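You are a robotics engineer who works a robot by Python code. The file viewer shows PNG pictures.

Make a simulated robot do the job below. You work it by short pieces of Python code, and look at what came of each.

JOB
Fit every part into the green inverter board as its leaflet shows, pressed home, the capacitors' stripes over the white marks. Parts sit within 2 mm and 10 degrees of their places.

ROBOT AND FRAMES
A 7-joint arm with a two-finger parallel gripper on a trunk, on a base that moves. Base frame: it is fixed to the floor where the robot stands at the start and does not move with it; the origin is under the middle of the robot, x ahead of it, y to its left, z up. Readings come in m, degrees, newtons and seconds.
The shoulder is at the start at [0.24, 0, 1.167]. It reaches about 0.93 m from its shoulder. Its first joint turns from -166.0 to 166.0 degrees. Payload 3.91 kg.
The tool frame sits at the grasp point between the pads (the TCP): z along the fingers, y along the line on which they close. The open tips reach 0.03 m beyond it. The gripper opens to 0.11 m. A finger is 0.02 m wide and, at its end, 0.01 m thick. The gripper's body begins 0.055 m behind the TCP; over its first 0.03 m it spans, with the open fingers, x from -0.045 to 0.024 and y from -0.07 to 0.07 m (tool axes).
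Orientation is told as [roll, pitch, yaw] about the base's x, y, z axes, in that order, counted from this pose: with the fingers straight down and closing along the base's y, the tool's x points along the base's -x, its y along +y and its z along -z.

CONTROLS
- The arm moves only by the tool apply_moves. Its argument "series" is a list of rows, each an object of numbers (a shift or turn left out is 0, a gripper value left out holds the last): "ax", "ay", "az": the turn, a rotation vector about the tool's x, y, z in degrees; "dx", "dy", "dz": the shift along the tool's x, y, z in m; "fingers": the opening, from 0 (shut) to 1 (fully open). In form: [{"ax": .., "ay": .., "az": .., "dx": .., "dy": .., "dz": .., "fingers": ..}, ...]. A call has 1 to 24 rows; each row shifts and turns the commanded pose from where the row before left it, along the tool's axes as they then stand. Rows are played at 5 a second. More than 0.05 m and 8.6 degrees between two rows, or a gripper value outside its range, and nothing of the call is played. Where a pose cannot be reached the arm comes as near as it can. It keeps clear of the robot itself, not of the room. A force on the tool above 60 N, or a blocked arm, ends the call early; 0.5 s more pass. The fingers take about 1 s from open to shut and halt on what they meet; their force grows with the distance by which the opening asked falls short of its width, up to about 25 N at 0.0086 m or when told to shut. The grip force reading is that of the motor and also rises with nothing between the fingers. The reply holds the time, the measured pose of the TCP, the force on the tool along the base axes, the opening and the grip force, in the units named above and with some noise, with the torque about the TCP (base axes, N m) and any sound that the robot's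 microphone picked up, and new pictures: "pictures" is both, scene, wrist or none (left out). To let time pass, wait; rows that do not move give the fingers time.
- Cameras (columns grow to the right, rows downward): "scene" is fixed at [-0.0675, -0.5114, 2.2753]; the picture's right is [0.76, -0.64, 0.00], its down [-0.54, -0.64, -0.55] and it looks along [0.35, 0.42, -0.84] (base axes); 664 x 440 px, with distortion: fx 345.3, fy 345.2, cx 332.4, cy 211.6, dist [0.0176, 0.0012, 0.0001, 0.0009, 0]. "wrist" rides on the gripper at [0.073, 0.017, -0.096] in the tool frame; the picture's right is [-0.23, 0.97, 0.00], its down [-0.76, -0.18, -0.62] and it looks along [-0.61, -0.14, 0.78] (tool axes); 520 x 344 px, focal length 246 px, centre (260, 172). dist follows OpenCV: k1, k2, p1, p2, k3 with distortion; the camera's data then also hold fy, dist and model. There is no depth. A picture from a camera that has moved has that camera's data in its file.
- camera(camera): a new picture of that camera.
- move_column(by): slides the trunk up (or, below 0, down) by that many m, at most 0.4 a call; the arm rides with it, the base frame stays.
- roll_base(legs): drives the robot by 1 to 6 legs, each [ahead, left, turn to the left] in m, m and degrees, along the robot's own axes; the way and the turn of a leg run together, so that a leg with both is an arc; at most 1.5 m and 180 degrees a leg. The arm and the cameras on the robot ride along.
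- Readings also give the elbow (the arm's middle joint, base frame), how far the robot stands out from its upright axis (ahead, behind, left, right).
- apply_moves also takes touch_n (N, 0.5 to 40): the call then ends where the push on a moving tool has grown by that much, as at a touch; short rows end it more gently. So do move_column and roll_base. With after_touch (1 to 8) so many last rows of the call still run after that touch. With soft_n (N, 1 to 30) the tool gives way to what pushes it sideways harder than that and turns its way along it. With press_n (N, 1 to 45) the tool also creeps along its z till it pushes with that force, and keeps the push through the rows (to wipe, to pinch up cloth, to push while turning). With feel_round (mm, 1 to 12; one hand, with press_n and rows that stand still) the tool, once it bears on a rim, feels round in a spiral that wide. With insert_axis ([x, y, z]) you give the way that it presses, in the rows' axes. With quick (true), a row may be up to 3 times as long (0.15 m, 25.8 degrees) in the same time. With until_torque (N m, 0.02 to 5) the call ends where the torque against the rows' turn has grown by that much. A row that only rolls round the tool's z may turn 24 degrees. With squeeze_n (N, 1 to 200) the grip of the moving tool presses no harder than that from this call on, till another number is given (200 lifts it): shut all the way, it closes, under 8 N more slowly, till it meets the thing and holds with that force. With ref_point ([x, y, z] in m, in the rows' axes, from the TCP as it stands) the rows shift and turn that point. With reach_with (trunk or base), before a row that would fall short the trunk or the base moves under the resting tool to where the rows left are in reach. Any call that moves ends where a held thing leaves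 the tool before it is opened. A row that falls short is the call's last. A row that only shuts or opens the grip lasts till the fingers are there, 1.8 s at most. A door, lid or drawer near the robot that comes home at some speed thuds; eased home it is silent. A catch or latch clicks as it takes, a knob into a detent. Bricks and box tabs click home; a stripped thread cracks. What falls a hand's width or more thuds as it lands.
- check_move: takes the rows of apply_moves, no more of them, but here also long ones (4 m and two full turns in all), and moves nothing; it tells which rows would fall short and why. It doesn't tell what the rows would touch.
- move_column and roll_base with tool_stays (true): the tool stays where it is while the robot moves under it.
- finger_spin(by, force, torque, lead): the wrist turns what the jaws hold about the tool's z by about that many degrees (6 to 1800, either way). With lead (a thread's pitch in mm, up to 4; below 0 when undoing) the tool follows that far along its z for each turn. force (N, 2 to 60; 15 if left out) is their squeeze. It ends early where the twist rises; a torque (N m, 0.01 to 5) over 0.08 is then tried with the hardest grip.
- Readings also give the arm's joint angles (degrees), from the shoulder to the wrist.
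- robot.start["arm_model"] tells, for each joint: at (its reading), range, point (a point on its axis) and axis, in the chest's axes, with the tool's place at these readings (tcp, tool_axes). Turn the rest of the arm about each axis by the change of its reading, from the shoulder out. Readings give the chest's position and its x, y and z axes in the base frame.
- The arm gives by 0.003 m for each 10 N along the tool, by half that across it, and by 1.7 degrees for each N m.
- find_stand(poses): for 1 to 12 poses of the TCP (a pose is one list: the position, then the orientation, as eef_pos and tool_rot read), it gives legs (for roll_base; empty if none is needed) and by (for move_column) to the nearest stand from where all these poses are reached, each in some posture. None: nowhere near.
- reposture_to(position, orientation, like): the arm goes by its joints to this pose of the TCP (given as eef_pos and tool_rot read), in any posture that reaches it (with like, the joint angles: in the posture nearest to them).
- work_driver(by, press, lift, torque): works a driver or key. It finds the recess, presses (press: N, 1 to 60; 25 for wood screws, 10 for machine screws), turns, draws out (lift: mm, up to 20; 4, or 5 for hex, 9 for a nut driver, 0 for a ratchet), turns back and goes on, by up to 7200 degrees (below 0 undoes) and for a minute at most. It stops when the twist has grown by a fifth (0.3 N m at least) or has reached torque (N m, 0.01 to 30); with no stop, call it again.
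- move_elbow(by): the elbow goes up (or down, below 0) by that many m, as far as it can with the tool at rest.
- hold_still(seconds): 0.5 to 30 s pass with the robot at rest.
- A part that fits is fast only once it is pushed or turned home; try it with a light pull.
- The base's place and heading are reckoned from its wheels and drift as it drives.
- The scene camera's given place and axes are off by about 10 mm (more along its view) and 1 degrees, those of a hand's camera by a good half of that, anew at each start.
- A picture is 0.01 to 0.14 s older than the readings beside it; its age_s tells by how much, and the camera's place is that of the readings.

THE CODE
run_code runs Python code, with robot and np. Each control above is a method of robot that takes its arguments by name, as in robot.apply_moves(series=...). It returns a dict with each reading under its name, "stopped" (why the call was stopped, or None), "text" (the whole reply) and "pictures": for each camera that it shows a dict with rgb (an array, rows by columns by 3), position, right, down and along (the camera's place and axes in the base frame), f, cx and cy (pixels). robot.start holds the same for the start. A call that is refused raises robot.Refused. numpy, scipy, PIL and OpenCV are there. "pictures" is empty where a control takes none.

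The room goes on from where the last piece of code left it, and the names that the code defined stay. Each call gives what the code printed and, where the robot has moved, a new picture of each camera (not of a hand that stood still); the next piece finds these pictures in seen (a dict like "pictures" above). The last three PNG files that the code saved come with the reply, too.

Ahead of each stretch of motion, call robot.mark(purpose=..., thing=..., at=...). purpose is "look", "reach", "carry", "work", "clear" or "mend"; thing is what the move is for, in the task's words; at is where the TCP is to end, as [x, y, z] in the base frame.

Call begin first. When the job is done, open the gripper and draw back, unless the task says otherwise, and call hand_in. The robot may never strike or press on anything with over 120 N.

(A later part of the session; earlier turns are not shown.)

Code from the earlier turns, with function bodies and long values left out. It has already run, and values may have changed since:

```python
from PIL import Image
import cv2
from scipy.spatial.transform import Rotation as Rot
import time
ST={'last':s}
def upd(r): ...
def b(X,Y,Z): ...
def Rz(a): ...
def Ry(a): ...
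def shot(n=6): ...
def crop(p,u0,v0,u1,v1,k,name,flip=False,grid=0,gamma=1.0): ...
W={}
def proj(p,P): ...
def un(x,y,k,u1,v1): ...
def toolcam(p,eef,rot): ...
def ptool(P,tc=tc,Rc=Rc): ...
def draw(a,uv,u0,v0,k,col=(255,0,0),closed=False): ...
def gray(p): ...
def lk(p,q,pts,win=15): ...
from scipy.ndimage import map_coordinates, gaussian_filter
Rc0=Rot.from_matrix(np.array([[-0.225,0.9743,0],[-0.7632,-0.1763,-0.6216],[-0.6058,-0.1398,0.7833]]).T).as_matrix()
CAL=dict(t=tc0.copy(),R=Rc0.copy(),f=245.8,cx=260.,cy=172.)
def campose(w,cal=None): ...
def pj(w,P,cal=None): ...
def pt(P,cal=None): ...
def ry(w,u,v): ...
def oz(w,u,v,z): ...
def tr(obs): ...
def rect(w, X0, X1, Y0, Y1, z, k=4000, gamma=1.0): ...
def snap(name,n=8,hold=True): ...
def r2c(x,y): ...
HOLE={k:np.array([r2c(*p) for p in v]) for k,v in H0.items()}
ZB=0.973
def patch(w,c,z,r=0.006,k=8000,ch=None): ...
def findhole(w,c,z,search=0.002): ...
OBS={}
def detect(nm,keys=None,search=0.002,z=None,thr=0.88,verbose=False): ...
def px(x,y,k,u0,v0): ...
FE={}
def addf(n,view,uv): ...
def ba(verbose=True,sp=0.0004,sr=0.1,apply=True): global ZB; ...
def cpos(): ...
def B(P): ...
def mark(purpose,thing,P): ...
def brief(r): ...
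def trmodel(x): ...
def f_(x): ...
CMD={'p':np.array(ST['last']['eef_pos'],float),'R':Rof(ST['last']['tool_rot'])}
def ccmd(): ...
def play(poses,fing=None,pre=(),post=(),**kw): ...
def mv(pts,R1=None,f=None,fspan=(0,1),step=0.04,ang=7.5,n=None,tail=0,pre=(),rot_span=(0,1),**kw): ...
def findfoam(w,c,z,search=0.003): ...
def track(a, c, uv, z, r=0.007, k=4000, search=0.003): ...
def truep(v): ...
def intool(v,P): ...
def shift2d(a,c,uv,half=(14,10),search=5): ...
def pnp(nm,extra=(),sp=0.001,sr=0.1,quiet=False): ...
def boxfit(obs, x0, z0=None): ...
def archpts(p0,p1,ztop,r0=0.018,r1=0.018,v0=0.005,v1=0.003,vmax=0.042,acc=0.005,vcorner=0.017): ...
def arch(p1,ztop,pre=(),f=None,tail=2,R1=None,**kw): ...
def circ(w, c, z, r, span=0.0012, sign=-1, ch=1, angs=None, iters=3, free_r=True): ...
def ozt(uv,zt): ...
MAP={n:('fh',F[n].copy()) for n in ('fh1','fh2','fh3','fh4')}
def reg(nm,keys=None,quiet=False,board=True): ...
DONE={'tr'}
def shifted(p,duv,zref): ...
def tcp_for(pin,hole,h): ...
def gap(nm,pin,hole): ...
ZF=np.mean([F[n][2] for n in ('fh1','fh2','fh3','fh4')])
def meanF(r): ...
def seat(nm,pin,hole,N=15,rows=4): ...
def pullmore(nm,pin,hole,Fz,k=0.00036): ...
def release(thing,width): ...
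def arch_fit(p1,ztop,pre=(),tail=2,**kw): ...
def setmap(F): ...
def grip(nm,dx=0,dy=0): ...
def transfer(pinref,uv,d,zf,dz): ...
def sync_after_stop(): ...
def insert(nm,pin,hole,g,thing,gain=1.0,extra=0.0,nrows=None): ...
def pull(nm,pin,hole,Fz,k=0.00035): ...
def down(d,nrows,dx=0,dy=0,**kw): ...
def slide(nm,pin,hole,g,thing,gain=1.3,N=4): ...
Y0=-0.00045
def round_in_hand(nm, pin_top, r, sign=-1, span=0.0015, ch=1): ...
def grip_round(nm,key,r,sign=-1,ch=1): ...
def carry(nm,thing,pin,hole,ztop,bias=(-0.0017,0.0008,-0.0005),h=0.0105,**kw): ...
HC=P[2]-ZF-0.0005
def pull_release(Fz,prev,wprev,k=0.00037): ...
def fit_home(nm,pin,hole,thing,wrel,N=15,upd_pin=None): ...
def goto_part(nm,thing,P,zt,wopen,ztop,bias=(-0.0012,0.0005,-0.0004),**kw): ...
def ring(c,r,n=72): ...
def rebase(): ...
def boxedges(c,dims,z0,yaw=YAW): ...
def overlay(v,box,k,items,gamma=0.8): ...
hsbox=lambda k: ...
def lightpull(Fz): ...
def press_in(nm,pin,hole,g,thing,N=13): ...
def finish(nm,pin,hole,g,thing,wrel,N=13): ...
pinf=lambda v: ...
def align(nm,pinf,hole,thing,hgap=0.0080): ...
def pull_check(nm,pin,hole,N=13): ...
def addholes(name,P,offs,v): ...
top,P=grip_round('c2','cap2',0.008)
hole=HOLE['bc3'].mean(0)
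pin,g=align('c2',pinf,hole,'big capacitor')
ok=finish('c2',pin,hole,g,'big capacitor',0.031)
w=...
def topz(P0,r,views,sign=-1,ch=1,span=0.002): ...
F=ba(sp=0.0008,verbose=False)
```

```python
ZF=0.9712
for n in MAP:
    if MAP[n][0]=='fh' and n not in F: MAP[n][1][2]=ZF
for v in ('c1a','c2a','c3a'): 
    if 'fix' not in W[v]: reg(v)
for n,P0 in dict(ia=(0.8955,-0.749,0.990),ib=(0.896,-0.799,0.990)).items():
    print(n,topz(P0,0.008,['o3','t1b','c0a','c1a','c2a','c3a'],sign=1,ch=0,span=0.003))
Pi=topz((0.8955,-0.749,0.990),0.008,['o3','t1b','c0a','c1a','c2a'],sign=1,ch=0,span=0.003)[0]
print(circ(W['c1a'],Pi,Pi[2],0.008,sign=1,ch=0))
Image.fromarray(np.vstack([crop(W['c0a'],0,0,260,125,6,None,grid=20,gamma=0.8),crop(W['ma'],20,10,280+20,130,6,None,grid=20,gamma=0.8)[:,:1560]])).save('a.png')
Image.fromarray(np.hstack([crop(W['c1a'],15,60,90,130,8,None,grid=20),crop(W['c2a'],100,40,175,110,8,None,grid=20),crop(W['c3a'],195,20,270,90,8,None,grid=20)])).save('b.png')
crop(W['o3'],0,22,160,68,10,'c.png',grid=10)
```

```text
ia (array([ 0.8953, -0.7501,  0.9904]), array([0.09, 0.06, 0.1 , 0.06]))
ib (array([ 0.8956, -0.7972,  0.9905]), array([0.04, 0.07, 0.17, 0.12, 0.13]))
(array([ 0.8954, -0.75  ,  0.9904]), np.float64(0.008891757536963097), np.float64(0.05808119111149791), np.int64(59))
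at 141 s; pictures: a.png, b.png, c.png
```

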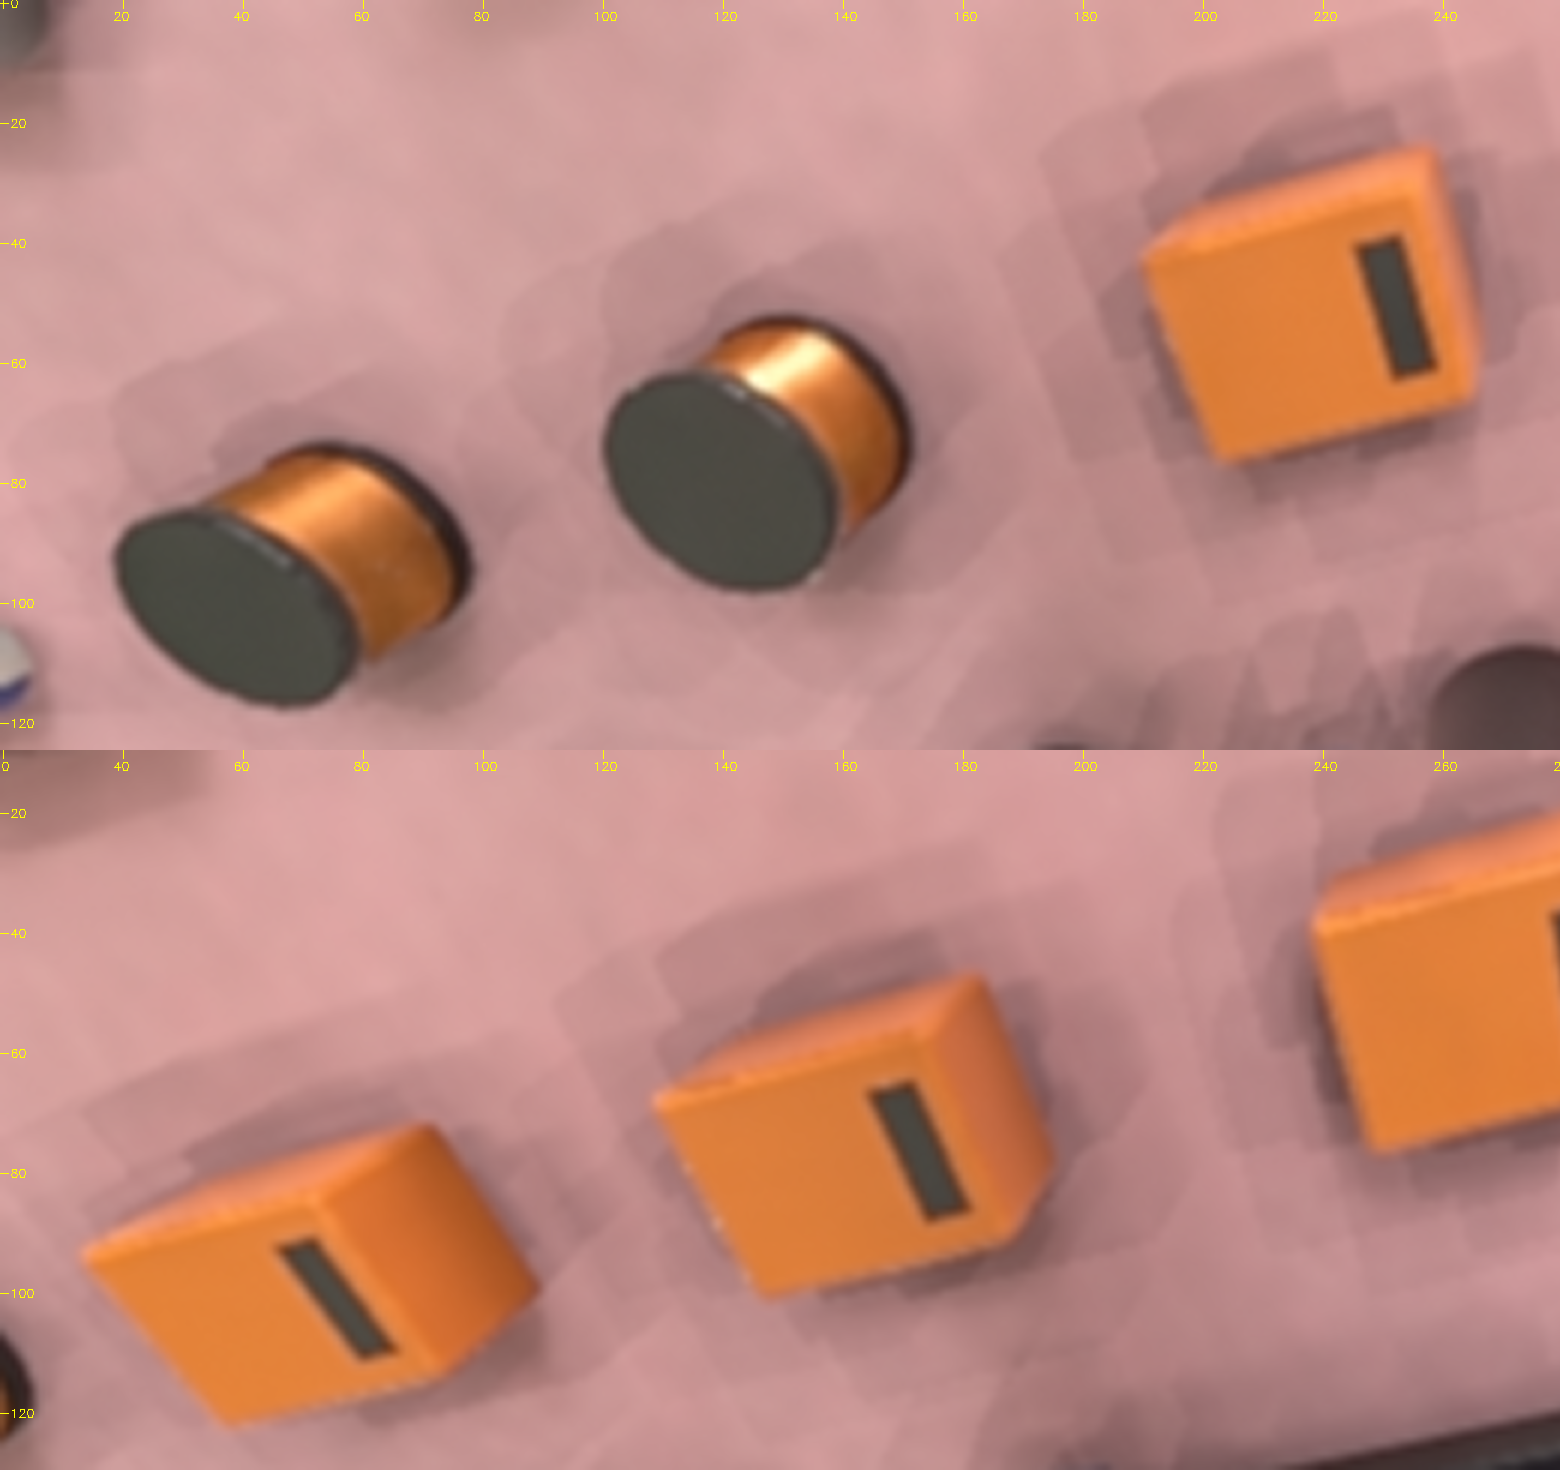

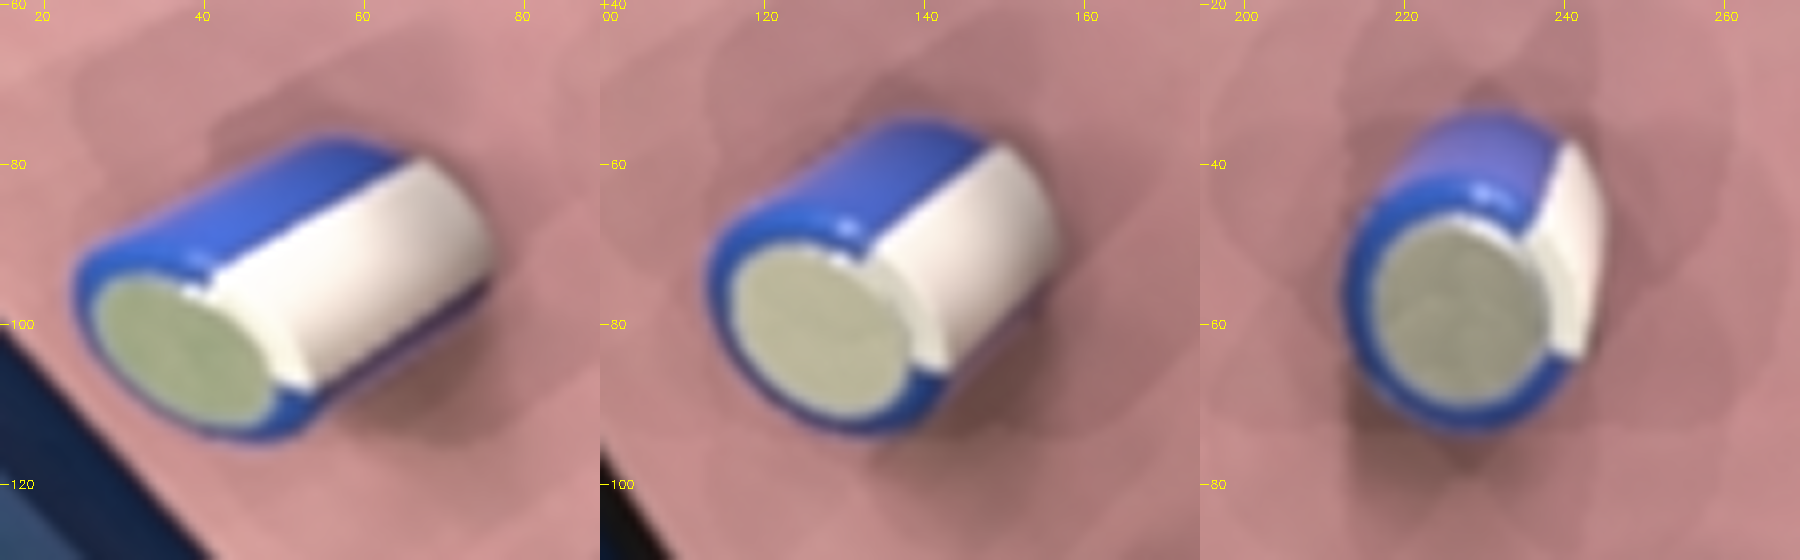

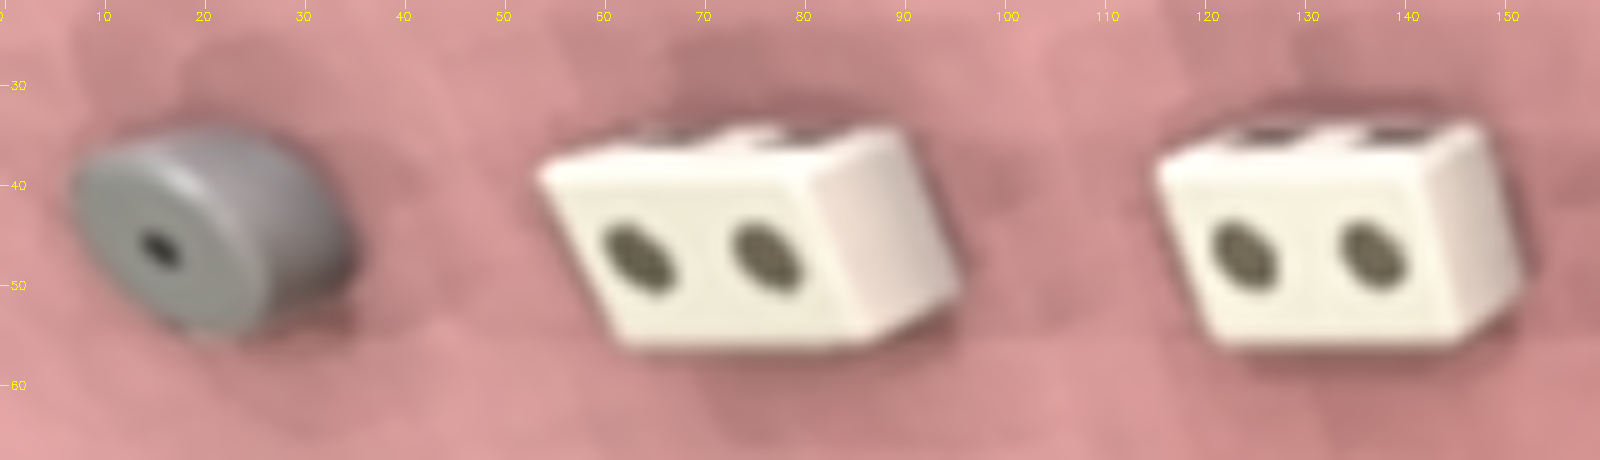

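```python
MAP['ia']=('disc',np.array([0.8953,-0.7501,0.9904]),0.0089,1); MAP['ib']=('disc',np.array([0.8956,-0.7972,0.9904]),0.0089,1)
oR=[('c0a',c,px(*p,6,0,0)) for c,p in [((-1,1,1),(1418,197)),((-1,-1,1),(1141,258)),((1,-1,1),(1222,465)),((1,1,1),(1472,398)),((-1,1,0),(1436,146))]]
oR+=[('ma',c,px(p[0],p[1]-750,6,20,10)) for c,p in [((-1,-1,1),(80,1253)),((-1,1,1),(320,1195)),((1,1,1),(445,1375)),((1,-1,1),(228,1427)),((-1,1,0),(432,1123)),((1,1,0),(541,1292))]]
rC=boxfit(oR,[0.895,-0.70,0.016,0.022,0.018])
def findrect(w,c,z,hx,hy,search=0.002,ch=0,sign=-1,m=0.002):
    k=8000; R_=max(hx,hy)+m; a,g=patch(w,c,z,r=R_+search,k=k,ch=ch)
    if a is None: return None
    nx,ny=int((hx+m)*k),int((hy+m)*k); gx,gy=np.meshgrid(np.arange(-nx,nx+1)/k,np.arange(-ny,ny+1)/k,indexing='ij')
    T=gaussian_filter(((abs(gx)<=hx)&(abs(gy)<=hy)).astype(np.float32),3)*sign
    n=a.shape[0]//2; sx=int(search*k); sub=a[n-nx-sx:n+nx+sx+1,n-ny-sx:n+ny+sx+1]
    cc=cv2.matchTemplate(np.ascontiguousarray(sub),T,cv2.TM_CCOEFF_NORMED); i,j=np.unravel_index(cc.argmax(),cc.shape)
    if i in(0,cc.shape[0]-1) or j in(0,cc.shape[1]-1): return None
    di=0.5*(cc[i-1,j]-cc[i+1,j])/(cc[i-1,j]-2*cc[i,j]+cc[i+1,j]); dj=0.5*(cc[i,j-1]-cc[i,j+1])/(cc[i,j-1]-2*cc[i,j]+cc[i,j+1])
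    P=np.array([c[0]+(i+di-sx)/k,c[1]+(j+dj-sx)/k,z]); return P,pj(w,P)[0],cc.max()
MK={}
for n,Y in dict(ra=-0.5935,rb=-0.6435,rc=-0.6935).items():
    P0=np.array([0.895,Y,0.989])
    for it in range(2):
        obs=[]
        for v in ('o3','t1b','ma','mc','c0a','c1a','c2a'):
            h=findrect(W[v],P0,P0[2],0.005,0.0017,0.003)
            if h is not None and h[2]>0.9: obs.append((W[v],*h[1]))
        P0,res=tr(obs)
    print(n,P0,res.round(2)); MK[n]=P0
print('mark offset',MK['rc'][:2]-rC[:2])
Pb=topz((0.896,-0.845,0.992),0.005,['c1a','c2a','c3a'],sign=-1,ch=0,span=0.0025); print(Pb, circ(W['c3a'],Pb[0],Pb[0][2],0.005,ch=0))
Image.fromarray(np.hstack([rect(W['c0c'],0.872,0.906,-0.35,-0.265,ZB,k=12000),rect(W['ma'],0.872,0.906,-0.665,-0.63,MK['rb'][2],k=12000)])).save('a.png')
```

```text
box [ 0.8951 -0.7     0.0152  0.0211  0.0174] rms 0.67
ra [ 0.8944 -0.5928  0.9895] [0.11 0.15 0.09]
rb [ 0.8947 -0.6429  0.9894] [0.09 0.11 0.18]
rc [ 0.895  -0.6929  0.9895] [0.09 0.1  0.23 0.05]
mark offset [-0.0002  0.0071]
(array([ 0.8958, -0.8473,  0.992 ]), array([0.14, 0.16, 0.21])) (array([ 0.8957, -0.8473,  0.992 ]), np.float64(0.005180882872401623), np.float64(0.035329787621699804), np.int64(48))
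at 141 s; pictures: a.png
```

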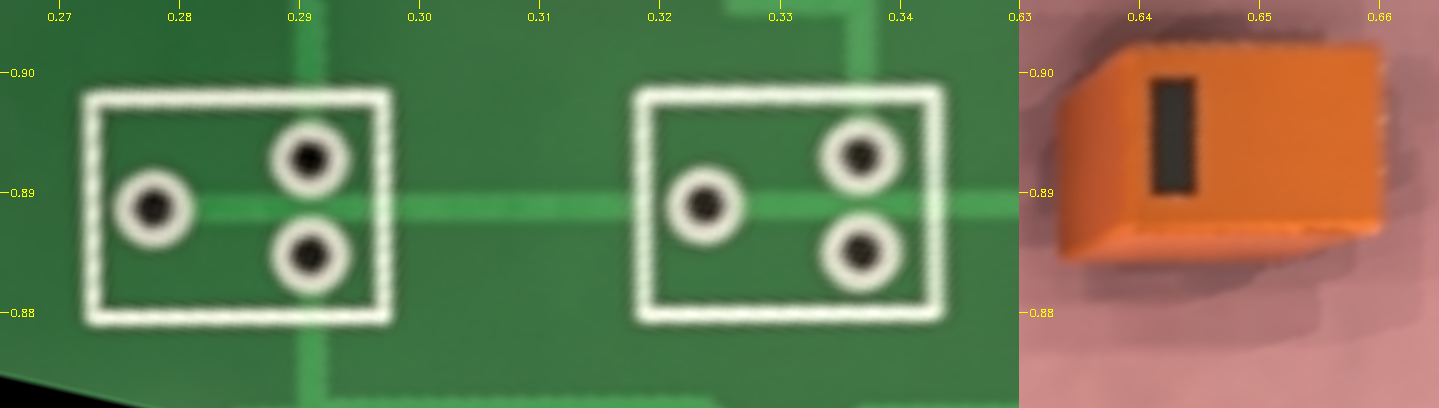

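```python
for n in MK: MAP[n]=('mark',MK[n])
MAP['ba']=('disc0',Pb[0],0.0052,-1)
for n in ('ia','ib'): MAP[n]=('disc0',)+MAP[n][1:]
def findfeat(w,m,s):
    if m[0]=='fh':
        h=findfoam(w,m[1],m[1][2],s); return h[1] if h is not None and h[2]>0.9 else None
    if m[0]=='mark':
        h=findrect(w,m[1],m[1][2],0.005,0.0018,s); return h[1] if h is not None and h[2]>0.93 else None
    if m[0]=='tex':
        h=findtex(w,m,s); return h[1] if h is not None and h[2]>0.9 else None
    uv=pj(w,m[1])[0]
    if not(5<uv[0]<515 and 5<uv[1]<200): return None
    c=circ(w,m[1],m[1][2],m[2],span=min(s,0.002),iters=3,sign=m[3],ch=0 if m[0]=='disc0' else 1)
    if c is not None and c[2]<0.1 and c[3]>35 and abs(c[1]-m[2])<0.0005: return pj(w,c[0])[0]
def reg(nm,keys=None,quiet=False,board=True):
    w=W[nm]; w.pop('fix',None)
    for it in range(2):
        ex_=[];names=[]; s_=0.0025 if it==0 else 0.001
        if board: detect(nm,keys=[k for k in HOLE if k not in DONE],search=s_)
        for n,m in MAP.items():
            uv=findfeat(w,m,s_)
            if uv is not None: ex_.append((m[1],uv)); names.append(n)
        if not ex_ and not OBS.get(nm): w['fix']=np.zeros(6); print(nm,'no features'); return
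        pnp(nm,ex_,quiet=quiet or it==0)
    w['feat']=dict(zip(names,[e[1] for e in ex_]))
reg('c3a')
addholes('fc2',P,[(0,0.005),(0,-0.005)],'c3a')
top,P=grip_round('c3','cap3',0.008); HC=0.0340
pin=top+[0,0,HC]; hole=HOLE['bc4'].mean(0)
w=carry('c3','big capacitor',pin,hole,1.076,r0=0.025,r1=0.022,bias=(0.0,0.0012,0),h=0.010)
pin,g=align('c3',pinf,hole,'big capacitor')
ok=finish('c3',pin,hole,g,'big capacitor',0.031)
if ok:
    DONE.add('bc4')
    RW=Rot.from_rotvec(B([0,1,0])*np.radians(0.4)).as_matrix()@CMD['R']
    w=goto_part('ra','relay',MK['ra']-[0,0.007,0],1.0062,0.032,1.064,bias=(-0.0005,0,0),R1=RW)
    crop(w,170,70,350,200,6,'a.png',grid=20,gamma=0.8)
```

```text
c3a n 7 fix [-1.25  1.29 -0.79] [0.05 0.08 0.1 ] rms px 0.12
  foam hole fc2 0 [ 0.9415 -0.7897  0.9712]
  foam hole fc2 1 [ 0.9415 -0.7997  0.9712]
  top in tool [-1.93 -1.26 11.28] r 8.14
t 142.3 pos [ 0.9408 -0.8439  1.0161] rot [0.1, -0.3, 19.0] F [-0.3 -0.2 -0.1] M [ 0.01  0.01 -0.01] open 0.0208 grip 25.1 stop None
    err mm [-0.9  0.4  1.6]
c3g n 9 fix [-0.11 -0.81  0.27] [0.06 0.06 0.13] rms px 0.16
  gripped: top [-1.31 -0.3  11.24] r 8.18 moved [0.01 0.08 0.  ]
t 147.0 pos [ 0.9308 -0.4219  1.032 ] rot [0.1, -0.3, 19.0] F [-0.4 -0.5 -0.4] M [-0.01  0.01 -0.03] open 0.0208 grip 25.2 stop None
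    ['mean force: [0.25, -0.15, -0.21]']
    err mm [-0.3  1.6  1.2]
c3c n 15 fix [-0.86 -0.68  1.23] [0.02 0.01 0.12] rms px 0.18
  true-cmd [-1.2  0.9  2.5]
  gap [  0.92   0.37 -12.49]
t 147.9 pos [ 0.9326 -0.4231  1.0278] rot [0.1, -0.3, 19.0] F [ 0.4 -0.3 -0.1] M [ 0.02 -0.01 -0.01] open 0.0208 grip 24.6 stop None
    err mm [ 0.6 -0.   1.5]
  cmd [0.92 0.37] gap [-0.49  0.41 -7.1 ]
t 149.3 pos [ 0.9309 -0.4227  1.0205] rot [0.0, -0.5, 19.1] F [-0.1  1.   9.4] M [0. 0. 0.] open 0.0208 grip 25.5 stop None
    ['mean force: [0.03, 0.43, 5.81]', 'heard: snap']
  pressed gap [-0.35  0.7   0.42] snap True
  pull [(5.4, 0.6), (1.6, -4.17)] gap [-0.35  0.67  0.37] held True
t 152.2 pos [ 0.9309 -0.4226  1.0205] rot [-0.2, -0.4, 19.2] F [ 0.9 -0.3 -0.4] M [0.01 0.01 0.  ] open 0.0304 grip 0.0 stop None
    ['mean force: [0.18, 0.36, 0.18]']
    err mm [-1.2  0.4 -1.8]
DONE c3
t 156.0 pos [ 0.8948 -0.5983  1.0069] rot [-0.1, 0.0, 19.1] F [-0.1  0.   0. ] M [0.03 0.02 0.01] open 0.0316 grip 0.1 stop None
    ['mean force: [0.46, 0.14, -0.1]']
    err mm [-0.   1.1  0.7]
raa n 15 fix [-0.23  1.3  -0.55] [0.09 0.   0.05] rms px 0.25
  feats ['fm0', 'fm1', 'fc00', 'fc01', 'fc10', 'fc11', 'ia', 'ra', 'rb', 'rc', 'fc20', 'fc21'] true-cmd [-0.2  2.4  0.1]
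at 156 s; pictures: scene, wrist, a.png
```

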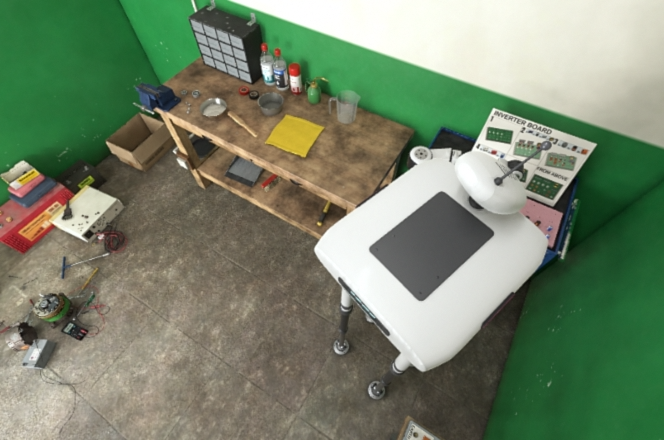

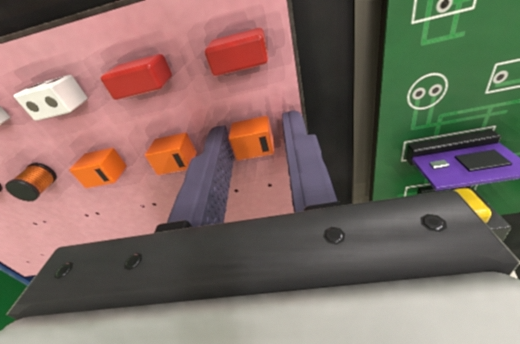

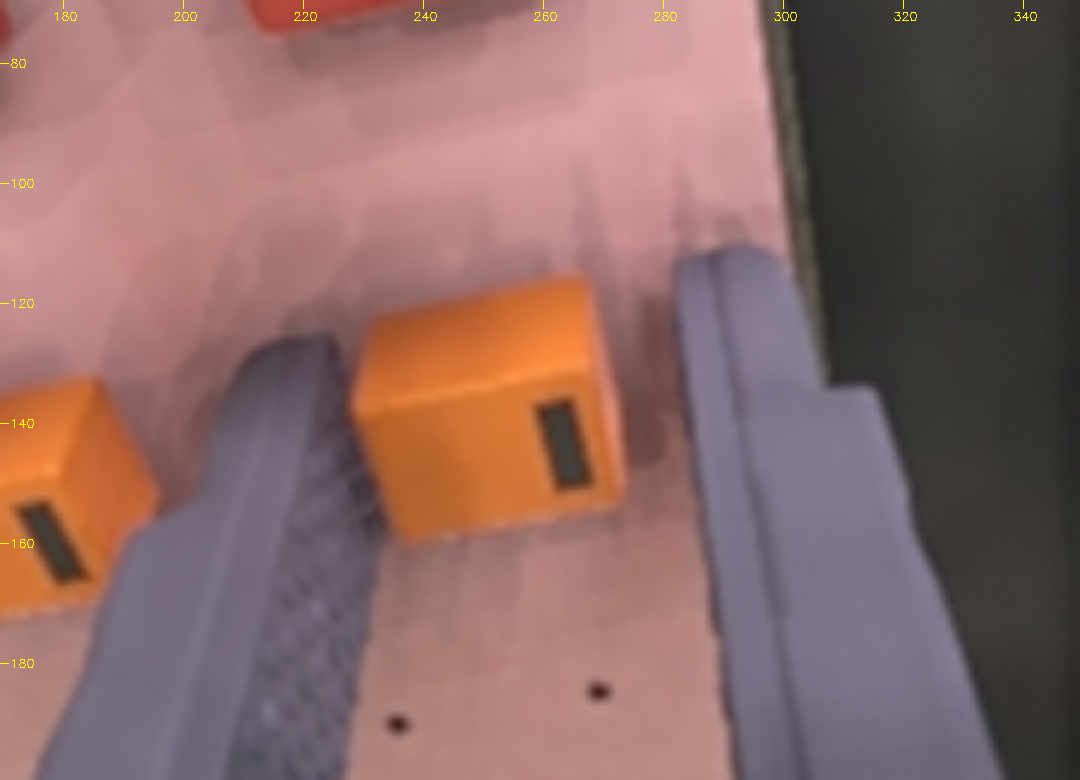

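```python
KEEP={'o3','t1b','t2','t4','t5','t6','h1a','h1b','h1c','h2a','h2c','mc','c0c','c1c','c2c','ma','c0a','c1a','c2a','c3a'}
def absorb(views):
    for v in views:
        KEEP.add(v)
        for n,uv in W[v].get('feat',{}).items(): addf(n,v,uv)
def remap():
    for v in list(OBS):
        if v not in KEEP: OBS.pop(v)
    for n in FE:
        for v in list(FE[n]):
            if v not in KEEP: FE[n].pop(v)
    t0=time.time(); F=ba(sp=0.0008,verbose=False); setmap(F); print('remap',round(ZB,5),(CAL['t']*1e3).round(2),Rot.from_matrix(CAL['R']@Rc0.T).as_rotvec(degrees=True).round(2),'%.0fs'%(time.time()-t0)); return F
for n in ('ra','rb','rc','ia','ib','ba'):
    FE.pop(n,None)
    for v in ('o3','t1b','ma','mc','c0a','c1a','c2a','c3a'):
        uv=findfeat(W[v],MAP[n],0.0015)
        if uv is not None: addf(n,v,uv)
absorb(['c3a','raa']); F=remap()
print({n:F[n].round(4).tolist() for n in F if n in MAP})
def mark_in_hand(v,t):
    w=W[v]; o,Rcam=campose(w); Pw=o+Rcam@(CAL['R'].T@(t-CAL['t'])); h=findrect(w,Pw,Pw[2],0.005,0.0018,0.002,m=0.0012); print('  mark ncc',round(float(h[2]),3)); return intool(v,h[0])
def grip_relay(nm,key):
    P=MAP.pop(key)[1]; h=findrect(W[nm+'a'],P,P[2],0.005,0.0018,0.002); t=intool(nm+'a',h[0]); dy=t[1]-0.007-Y0; print('  mark in tool',(t*1e3).round(2),'dy',dy)
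    grip(nm+'g',dy=(dy-0.0004*np.sign(dy)) if abs(dy)>0.0008 else 0)
    h=findrect(W[nm+'g'],P,P[2],0.005,0.0018,0.003,m=0.0012); t=intool(nm+'g',h[0]); print('  gripped',(t*1e3).round(2),'moved',((h[0]-P)*1e3).round(2)); return t,P
top,P=grip_relay('ra','ra'); HR=P[2]-ZF-0.0005
pin=top+[0,0,HR]; hole=HOLE['rl1'][0]
w=carry('ra','relay',pin,hole,1.046,bias=(-0.0005,0.0018,0.0005),h=0.010)
pinf=lambda v: mark_in_hand(v,top)+[0,0,HR]
print(gap('rac',pinf('rac'),hole)*1e3)
crop(w,100,0,490,220,4,'a.png',grid=20,gamma=0.8)
```

```text
remap 0.97547 [ 70.54  19.25 -96.04] [ 0.67 -0.33 -0.02] 12s
{'fh1': [0.9755, -0.6134, 0.9713], 'fh2': [0.9755, -0.6354, 0.9714], 'fh3': [0.9975, -0.6133, 0.9713], 'fh4': [0.9976, -0.6353, 0.9713], 'fh5': [0.9826, -0.7393, 0.9709], 'fh6': [0.99, -0.7154, 0.9715], 'fm0': [0.9405, -0.5986, 0.9711], 'fm1': [0.9406, -0.6236, 0.9711], 'fm2': [0.9406, -0.6346, 0.9712], 'fh7': [0.9904, -0.7635, 0.9714], 'fc00': [0.9409, -0.6895, 0.9713], 'fc01': [0.9413, -0.6994, 0.971], 'fc10': [0.9413, -0.7398, 0.9712], 'fc11': [0.9414, -0.7498, 0.9711], 'ra': [0.8943, -0.5929, 0.9896], 'rb': [0.8947, -0.643, 0.9893], 'rc': [0.895, -0.693, 0.9893], 'ia': [0.8953, -0.7501, 0.9906], 'ib': [0.8956, -0.7972, 0.9906], 'ba': [0.8958, -0.8473, 0.9921]}
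  mark in tool [ 0.24  4.21 16.74] dy -0.002335078118392094
t 156.9 pos [ 0.895  -0.5998  1.0066] rot [-0.1, 0.0, 19.1] F [-0.4  0.3  0.1] M [ 0.01  0.01 -0.04] open 0.0208 grip 25.0 stop None
    err mm [0.1 1.5 0.4]
rag n 11 fix [-0.42 -0.01 -0.16] [ 0.08 -0.1   0.04] rms px 0.16
  gripped [-0.01  6.87 16.86] moved [ 0.21 -0.08  0.  ]
t 161.2 pos [ 0.8884 -0.2878  1.0209] rot [0.2, 0.2, 19.1] F [-0.2  0.7 -0.7] M [ 0.02 -0.01  0.  ] open 0.0212 grip 25.3 stop None
    ['mean force: [0.16, -0.06, -0.01]']
    err mm [-1.  -1.3  1.2]
rac n 13 fix [-0.29  0.75 -0.68] [ 0.02 -0.06  0.03] rms px 0.04
  true-cmd [-1.2 -0.5  0.5]
  mark ncc 0.935
[  0.5594   2.2311 -10.0418]
at 161 s; pictures: scene, wrist, a.png
```

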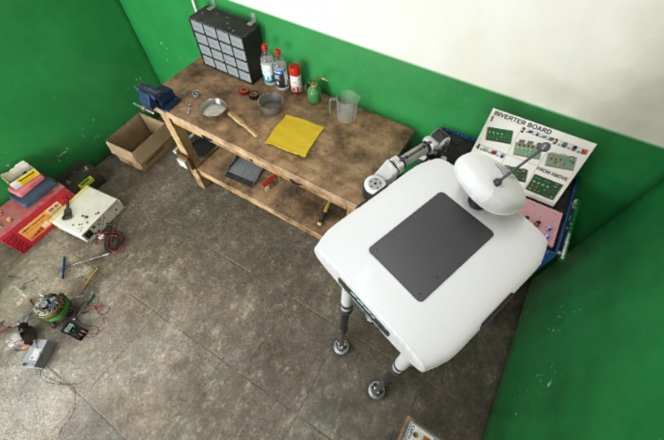

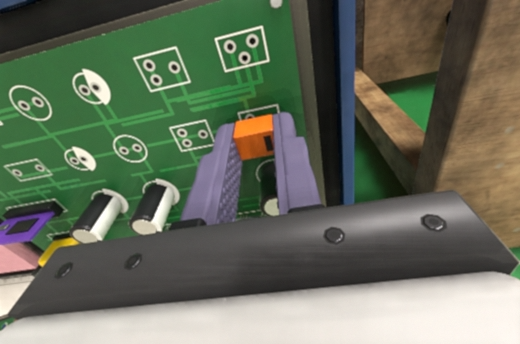

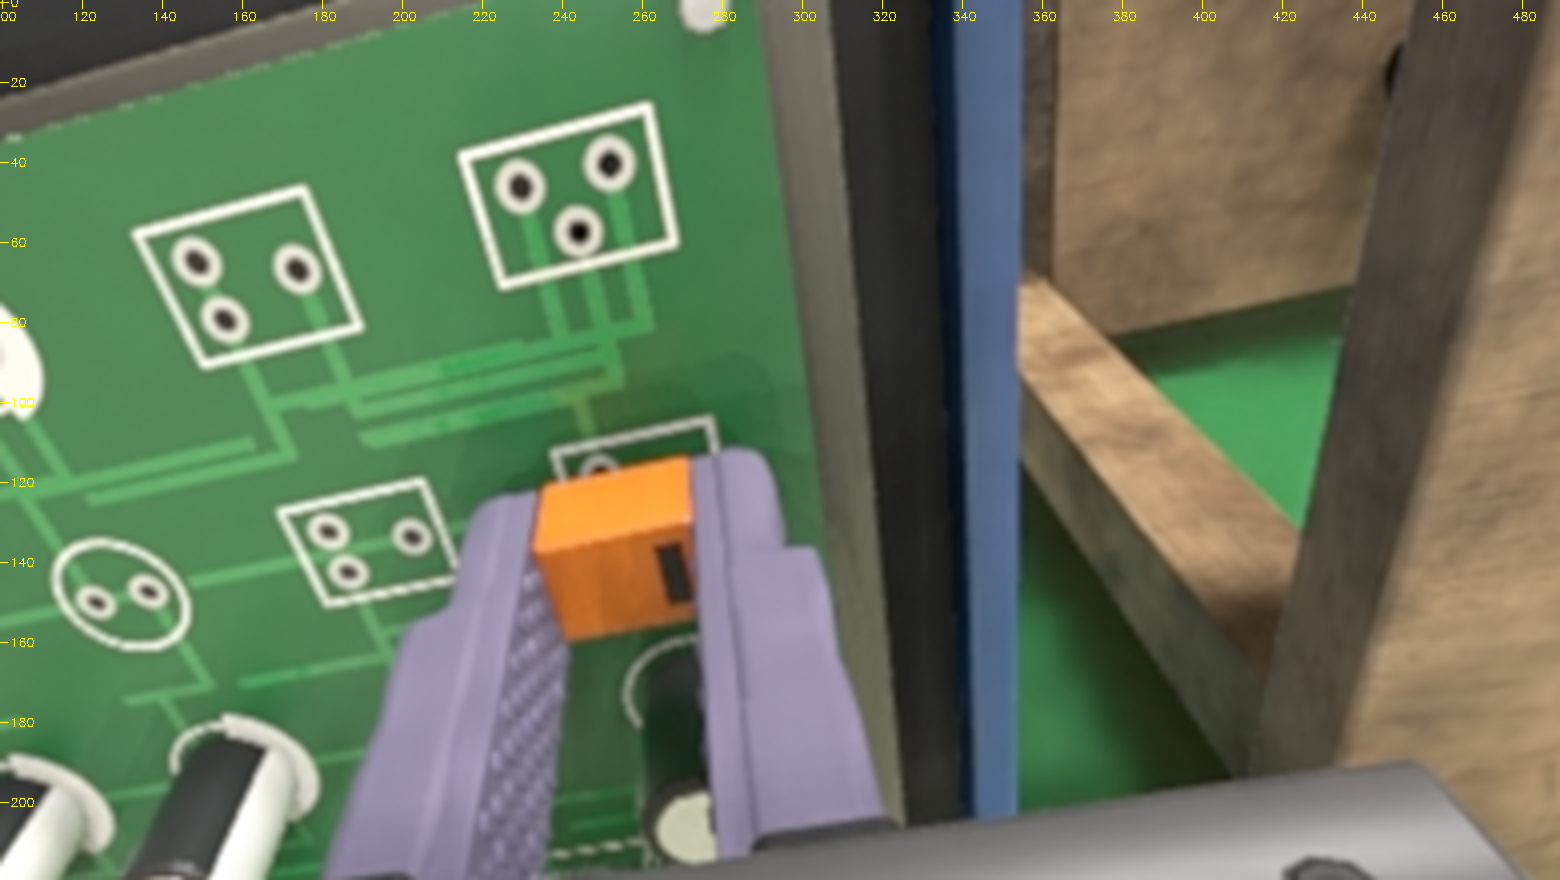

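```python
w=W['rac']
for k,uv in [('rl3',[(173.8,66.6),(156,79.2),(148.8,64.8)]),('te1',[(251.8,40.2),(229.5,46.2),(244.2,57.3)])]:
    for i,q in enumerate(uv): HOLE[k][i]=oz(w,*q,ZB)[:2]
detect('rac',keys=[k for k in HOLE if k not in DONE],search=0.001); absorb(['rac']); F=remap()
print({k:HOLE[k].round(4).tolist() for k in ('rl1','rl3','te1','bl2','in2')})
def pin_relay(v):
    t=mark_in_hand(v,top); t[1]=0.5*(t[1]+Y0+0.007)-0.0001; return t+[0,0,HR]
hole=HOLE['rl1'][0]
pin,g=align('ra',pin_relay,hole,'relay')
ok=finish('ra',pin,hole,g,'relay',0.031)
if ok:
    DONE.add('rl1')
    w=goto_part('rb','relay',MAP['rb'][1]-[0,0.007,0],1.0062,0.032,1.046,bias=(-0.0005,0.001,0))
    addholes('fra',P,[(0,0),(0.004,-0.013),(-0.004,-0.013)],'rba'); print(P)
```

```text
remap 0.97558 [ 70.56  19.23 -96.04] [ 0.66 -0.34 -0.02] 11s
{'rl1': [[0.8886, -0.278], [0.8926, -0.291], [0.8847, -0.291]], 'rl3': [[0.8459, -0.3242], [0.8499, -0.3371], [0.842, -0.3372]], 'te1': [[0.8426, -0.2792], [0.8427, -0.2912], [0.8497, -0.2851]], 'bl2': [[0.8462, -0.3735], [0.8462, -0.3808]], 'in2': [[0.8464, -0.4132], [0.8464, -0.4232]]}
  mark ncc 0.935
  gap [  0.53   2.47 -10.04]
t 161.9 pos [ 0.8881 -0.2847  1.0181] rot [0.2, 0.2, 19.1] F [0.1 0.9 0. ] M [ 0.03 -0.01 -0.02] open 0.0212 grip 25.3 stop None
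    err mm [-1.8 -0.7  0.4]
  cmd [0.53 2.47] gap [ 0.86 -0.01 -7.88]
t 162.6 pos [ 0.8894 -0.2838  1.0173] rot [0.2, 0.2, 19.1] F [-0.  -0.7 -0.9] M [ 0.01 -0.    0.03] open 0.0212 grip 24.6 stop None
    ['mean force: [0.3, 0.34, 0.01]']
    err mm [-1.3  0.3 -0.4]
  cmd [0.86 0.  ] gap [-0.98 -0.87 -7.78]
t 163.3 pos [ 0.8889 -0.2852  1.016 ] rot [0.2, 0.1, 19.1] F [ 2.2 -0.3  0.4] M [-0.01 -0.06  0.01] open 0.0212 grip 25.2 stop None
    ['mean force: [0.92, 0.19, 1.0]']
    err mm [-0.8 -1.  -1.7]
  cmd [-0.98 -0.17] gap [-0.23  0.03 -7.05]
t 164.7 pos [ 0.8887 -0.2849  1.012 ] rot [0.0, -0.1, 19.1] F [0.4 0.2 9.1] M [-0.11  0.01 -0.03] open 0.0212 grip 25.6 stop None
    ['mean force: [1.82, -0.94, 5.7]', 'heard: snap']
  pressed gap [-0.26  0.   -0.15] snap True
  pull [(5.4, -2.27)] gap [-0.25  0.01 -0.15] held True
t 166.8 pos [ 0.8887 -0.2849  1.012 ] rot [0.0, -0.2, 19.1] F [ 0.2 -0.2  1.3] M [ 0.    0.   -0.02] open 0.0306 grip 0.1 stop None
    ['mean force: [0.73, -0.16, 0.3]']
    err mm [-1.  -0.7 -1.2]
DONE ra
t 171.3 pos [ 0.8934 -0.6517  1.0044] rot [-0.1, -0.2, 19.2] F [ 0.4 -0.6  1.4] M [-0.05 -0.02  0.  ] open 0.0308 grip 0.1 stop None
    ['mean force: [0.82, -0.08, 0.9]']
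    err mm [-1.9 -1.2 -1.8]
rba n 8 fix [ 1.91 -0.49 -0.74] [ 0.11 -0.12 -0.04] rms px 0.14
  feats ['fm0', 'fc10', 'fc11', 'ia', 'ib', 'rb', 'fc20', 'fc21'] true-cmd [ 0.  -1.7 -2.5]
  foam hole fra 0 [ 0.8944 -0.5931  0.9712]
  foam hole fra 1 [ 0.8984 -0.606   0.9712]
  foam hole fra 2 [ 0.8904 -0.6061  0.9712]
[ 0.8943 -0.5929  0.9896]
at 171 s; pictures: scene, wrist
```

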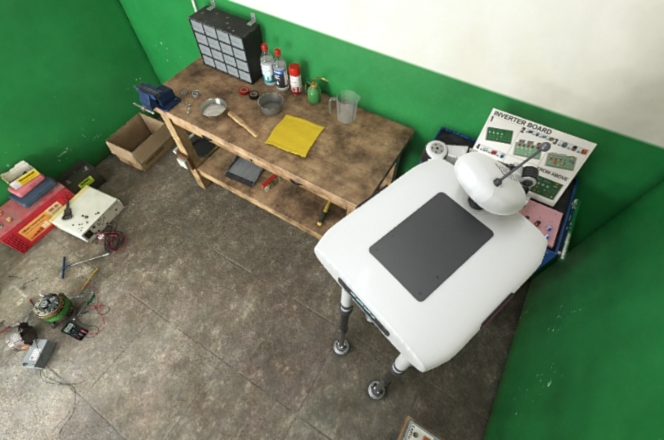

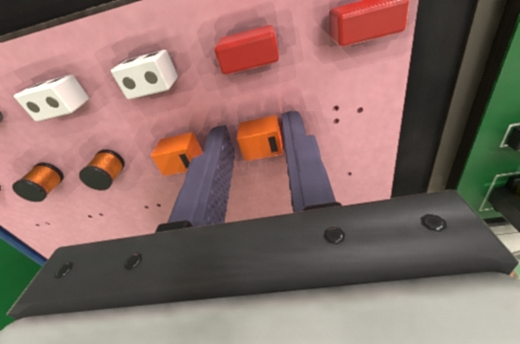

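```python
def align(nm,pinf,hole,thing,hgap=0.0085):
    pin=pinf(nm+'c'); g=gap(nm+'c',pin,hole); print('  gap',(g*1e3).round(2))
    for t in range(3):
        if np.hypot(g[0],g[1])<(0.0006 if t==0 else 0.00095): break
        dz=min(g[2]+hgap,0.0); cx,cy=g[0],g[1]
        if t==0:
            if cy<0: cy=np.sign(cy)*max(abs(cy)-0.0007,0.0001) if abs(cy)>0.0005 else 0.0
        else:
            cx,cy=[np.sign(c)*max(abs(c)-0.0006,0.0003) if abs(c)>0.0005 else 0.0 for c in (cx,cy)]
        p1=CMD['p']+B([cx,cy,dz*0.4]); p2=CMD['p']+B([cx,cy,dz])
        play([(p1,CMD['R']),(p2,CMD['R'])],post=[{'dx':0.0}])
        snap(nm+'d',hold=False,n=4); reg(nm+'d',quiet=True); g=gap(nm+'d',pin,hole); print('  cmd',np.round([cx*1e3,cy*1e3],2),'gap',(g*1e3).round(2))
    return pin,g
top,P=grip_relay('rb','rb')
pin=top+[0,0,HR]; hole=HOLE['rl2'][0]
w=carry('rb','relay',pin,hole,1.046,bias=(-0.0008,0.0004,-0.0008),h=0.0105)
pin,g=align('rb',pin_relay,hole,'relay')
ok=finish('rb',pin,hole,g,'relay',0.031)
if ok:
    DONE.add('rl2')
    w=goto_part('rc','relay',MAP['rc'][1]-[0,0.007,0],1.0062,0.032,1.046,bias=(-0.0003,-0.0005,-0.001))
    addholes('frb',P,[(0,0),(0.004,-0.013),(-0.004,-0.013)],'rca'); print(P)
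```

```text
mark in tool [ 0.53  9.22 14.28] dy 0.0026737717160827557
t 172.2 pos [ 0.8944 -0.65    1.0052] rot [-0.1, -0.2, 19.2] F [ 0.7 -0.4  0.2] M [-0.03  0.01  0.  ] open 0.021 grip 24.7 stop None
    err mm [-0.8 -1.7 -1. ]
rbg n 11 fix [ 0.56  0.61 -1.37] [ 0.14 -0.1  -0.02] rms px 0.16
  gripped [ 0.15  6.79 14.46] moved [0.12 0.4  0.  ]
t 176.5 pos [ 0.8896 -0.33    1.0173] rot [0.3, -0.1, 19.2] F [ 0.4  0.8 -0.3] M [0.01 0.01 0.  ] open 0.0208 grip 25.6 stop None
    ['mean force: [0.14, 0.37, -0.3]']
    err mm [-0.5  1.1 -1.9]
rbc n 20 fix [-0.49 -1.36  0.74] [ 0.    0.08 -0.06] rms px 0.03
  true-cmd [-1.  -0.3 -1.2]
  mark ncc 0.939
  gap [ -0.08   0.74 -10.16]
t 177.2 pos [ 0.8891 -0.331   1.0175] rot [0.3, -0.1, 19.1] F [-0.3 -0.1 -0.2] M [-0.03 -0.01 -0.01] open 0.0208 grip 24.9 stop None
    err mm [-0.8 -0.6 -0.1]
  cmd [-0.08  0.74] gap [ 0.43 -0.08 -9.16]
t 178.7 pos [ 0.8894 -0.3301  1.0073] rot [0.1, -0.3, 19.1] F [ 1.8 -2.7  9.7] M [-0.15 -0.07  0.01] open 0.0208 grip 25.1 stop None
    ['mean force: [2.17, -0.73, 5.78]', 'heard: snap']
  pressed gap [-0.17  0.04 -0.39] snap True
  pull [(5.4, -2.09)] gap [-0.19  0.06 -0.4 ] held True
t 180.4 pos [ 0.8885 -0.3314  1.0093] rot [0.2, 0.0, 19.1] F [-0.8 -0.8  0.6] M [ 0.02 -0.02  0.  ] open 0.0311 grip 0.2 stop None
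    ['mean force: [-0.06, 0.16, -0.99]']
    err mm [-1.5 -1.   0.9]
DONE rb
t 184.9 pos [ 0.8929 -0.699   1.0082] rot [0.2, 0.0, 19.1] F [-0.2  0.3 -0.5] M [-0.02 -0.02  0.01] open 0.0311 grip 0.0 stop None
    ['mean force: [0.27, 0.05, 0.16]']
    err mm [-2.4  0.   1. ]
rca n 12 fix [ 1.15 -1.03 -0.31] [ 0.07 -0.08  0.08] rms px 0.11
  feats ['fm0', 'fm1', 'fm2', 'fc01', 'ia', 'ib', 'rc', 'fc20', 'fc21', 'fra0', 'fra1', 'fra2'] true-cmd [-1.2 -1.   0.7]
  foam hole frb 0 [ 0.8946 -0.6428  0.9712]
  foam hole frb 1 [ 0.8987 -0.6559  0.9712]
  foam hole frb 2 [ 0.8908 -0.6561  0.9712]
[ 0.8947 -0.6429  0.9894]
at 185 s; pictures: scene, wrist
```

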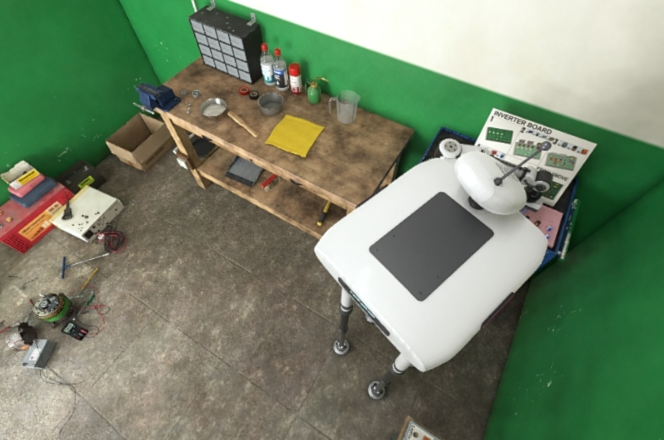

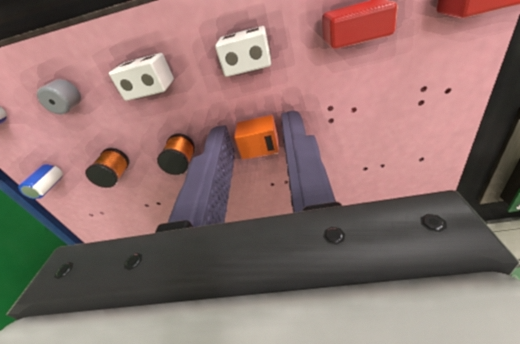

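```python
top,P=grip_relay('rc','rc')
pin=top+[0,0,HR]; hole=HOLE['rl3'][0]
w=carry('rc','relay',pin,hole,1.052,bias=(-0.001,0.0005,0),h=0.0105)
pin,g=align('rc',pin_relay,hole,'relay')
ok=finish('rc',pin,hole,g,'relay',0.031)
if ok:
    DONE.add('rl3')
    w=goto_part('ia','choke',MAP['ia'][1],1.0055,0.029,1.048,bias=(-0.0008,-0.0008,0))
    addholes('frc',P,[(0,0),(0.004,-0.013),(-0.004,-0.013)],'iaa'); print(P)
    crop(w,170,70,350,200,6,'a.png',grid=20,gamma=0.8)
```

```text
mark in tool [-1.02  6.99 18.56] dy 0.0004437431473074961
t 185.9 pos [ 0.8929 -0.699   1.0081] rot [0.2, 0.0, 19.1] F [-0.7  0.2 -0.1] M [0.01 0.05 0.  ] open 0.0209 grip 24.9 stop None
    ['mean force: [-0.15, -0.24, -0.13]']
    err mm [-2.4  0.   0.9]
rcg n 14 fix [ 1.12 -1.   -0.24] [ 0.03 -0.08  0.06] rms px 0.09
  gripped [-1.2   6.93 18.53] moved [ 0.23 -0.03  0.  ]
t 190.4 pos [ 0.8443 -0.3324  1.0242] rot [0.2, 0.0, 19.1] F [0.7 1.  0. ] M [-0.02  0.04 -0.01] open 0.0209 grip 24.9 stop None
    ['mean force: [-0.08, 0.06, 0.03]']
    err mm [-1.7 -0.8  1.7]
rcc n 19 fix [-0.42  0.34  0.4 ] [0.09 0.08 0.04] rms px 0.08
  true-cmd [-2.1 -0.5  2.1]
  mark ncc 0.926
  gap [  0.94   1.1  -12.65]
t 191.1 pos [ 0.8449 -0.3307  1.019 ] rot [0.2, 0.0, 19.1] F [-0.5 -0.3 -0.5] M [ 0.    0.04 -0.01] open 0.0209 grip 25.2 stop None
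    err mm [-2.  -0.2  0.7]
  cmd [0.94 1.1 ] gap [-0.17 -0.77 -7.84]
t 192.5 pos [ 0.8448 -0.3312  1.0107] rot [0.2, -0.1, 19.2] F [ 1.5 -0.2  9.5] M [-0.01  0.01 -0.03] open 0.0209 grip 24.8 stop None
    ['mean force: [0.71, -0.69, 6.14]', 'heard: snap']
  pressed gap [-0.17 -0.03 -0.21] snap True
  pull [(5.4, -2.2)] gap [-0.2  -0.05 -0.2 ] held True
t 194.3 pos [ 0.8457 -0.3292  1.0139] rot [0.0, 0.0, 19.1] F [-0.4 -0.2  0.6] M [-0.01 -0.01 -0.01] open 0.031 grip 0.0 stop None
    ['mean force: [-0.18, -1.0, -0.96]']
    err mm [-1.2  1.3  1.9]
DONE rc
t 199.2 pos [ 0.8942 -0.7491  1.0073] rot [-0.1, -0.1, 19.1] F [-0.5  0.7  0.1] M [-0.03  0.    0.  ] open 0.0291 grip 0.1 stop None
    ['mean force: [0.12, 0.16, -0.37]']
    err mm [-1.9 -0.3  1.8]
iaa n 12 fix [ 0.47 -0.39 -0.49] [ 0.06 -0.1   0.03] rms px 0.14
  feats ['fh1', 'fm0', 'fm1', 'fm2', 'fc00', 'fc01', 'fc11', 'ia', 'ib', 'frb0', 'frb1', 'frb2'] true-cmd [-1.5 -0.7  1.3]
  foam hole frc 0 [ 0.895  -0.6928  0.9712]
  foam hole frc 1 [ 0.8991 -0.7059  0.9712]
  foam hole frc 2 [ 0.8911 -0.7059  0.9712]
[ 0.895  -0.693   0.9894]
at 199 s; pictures: scene, wrist, a.png
```

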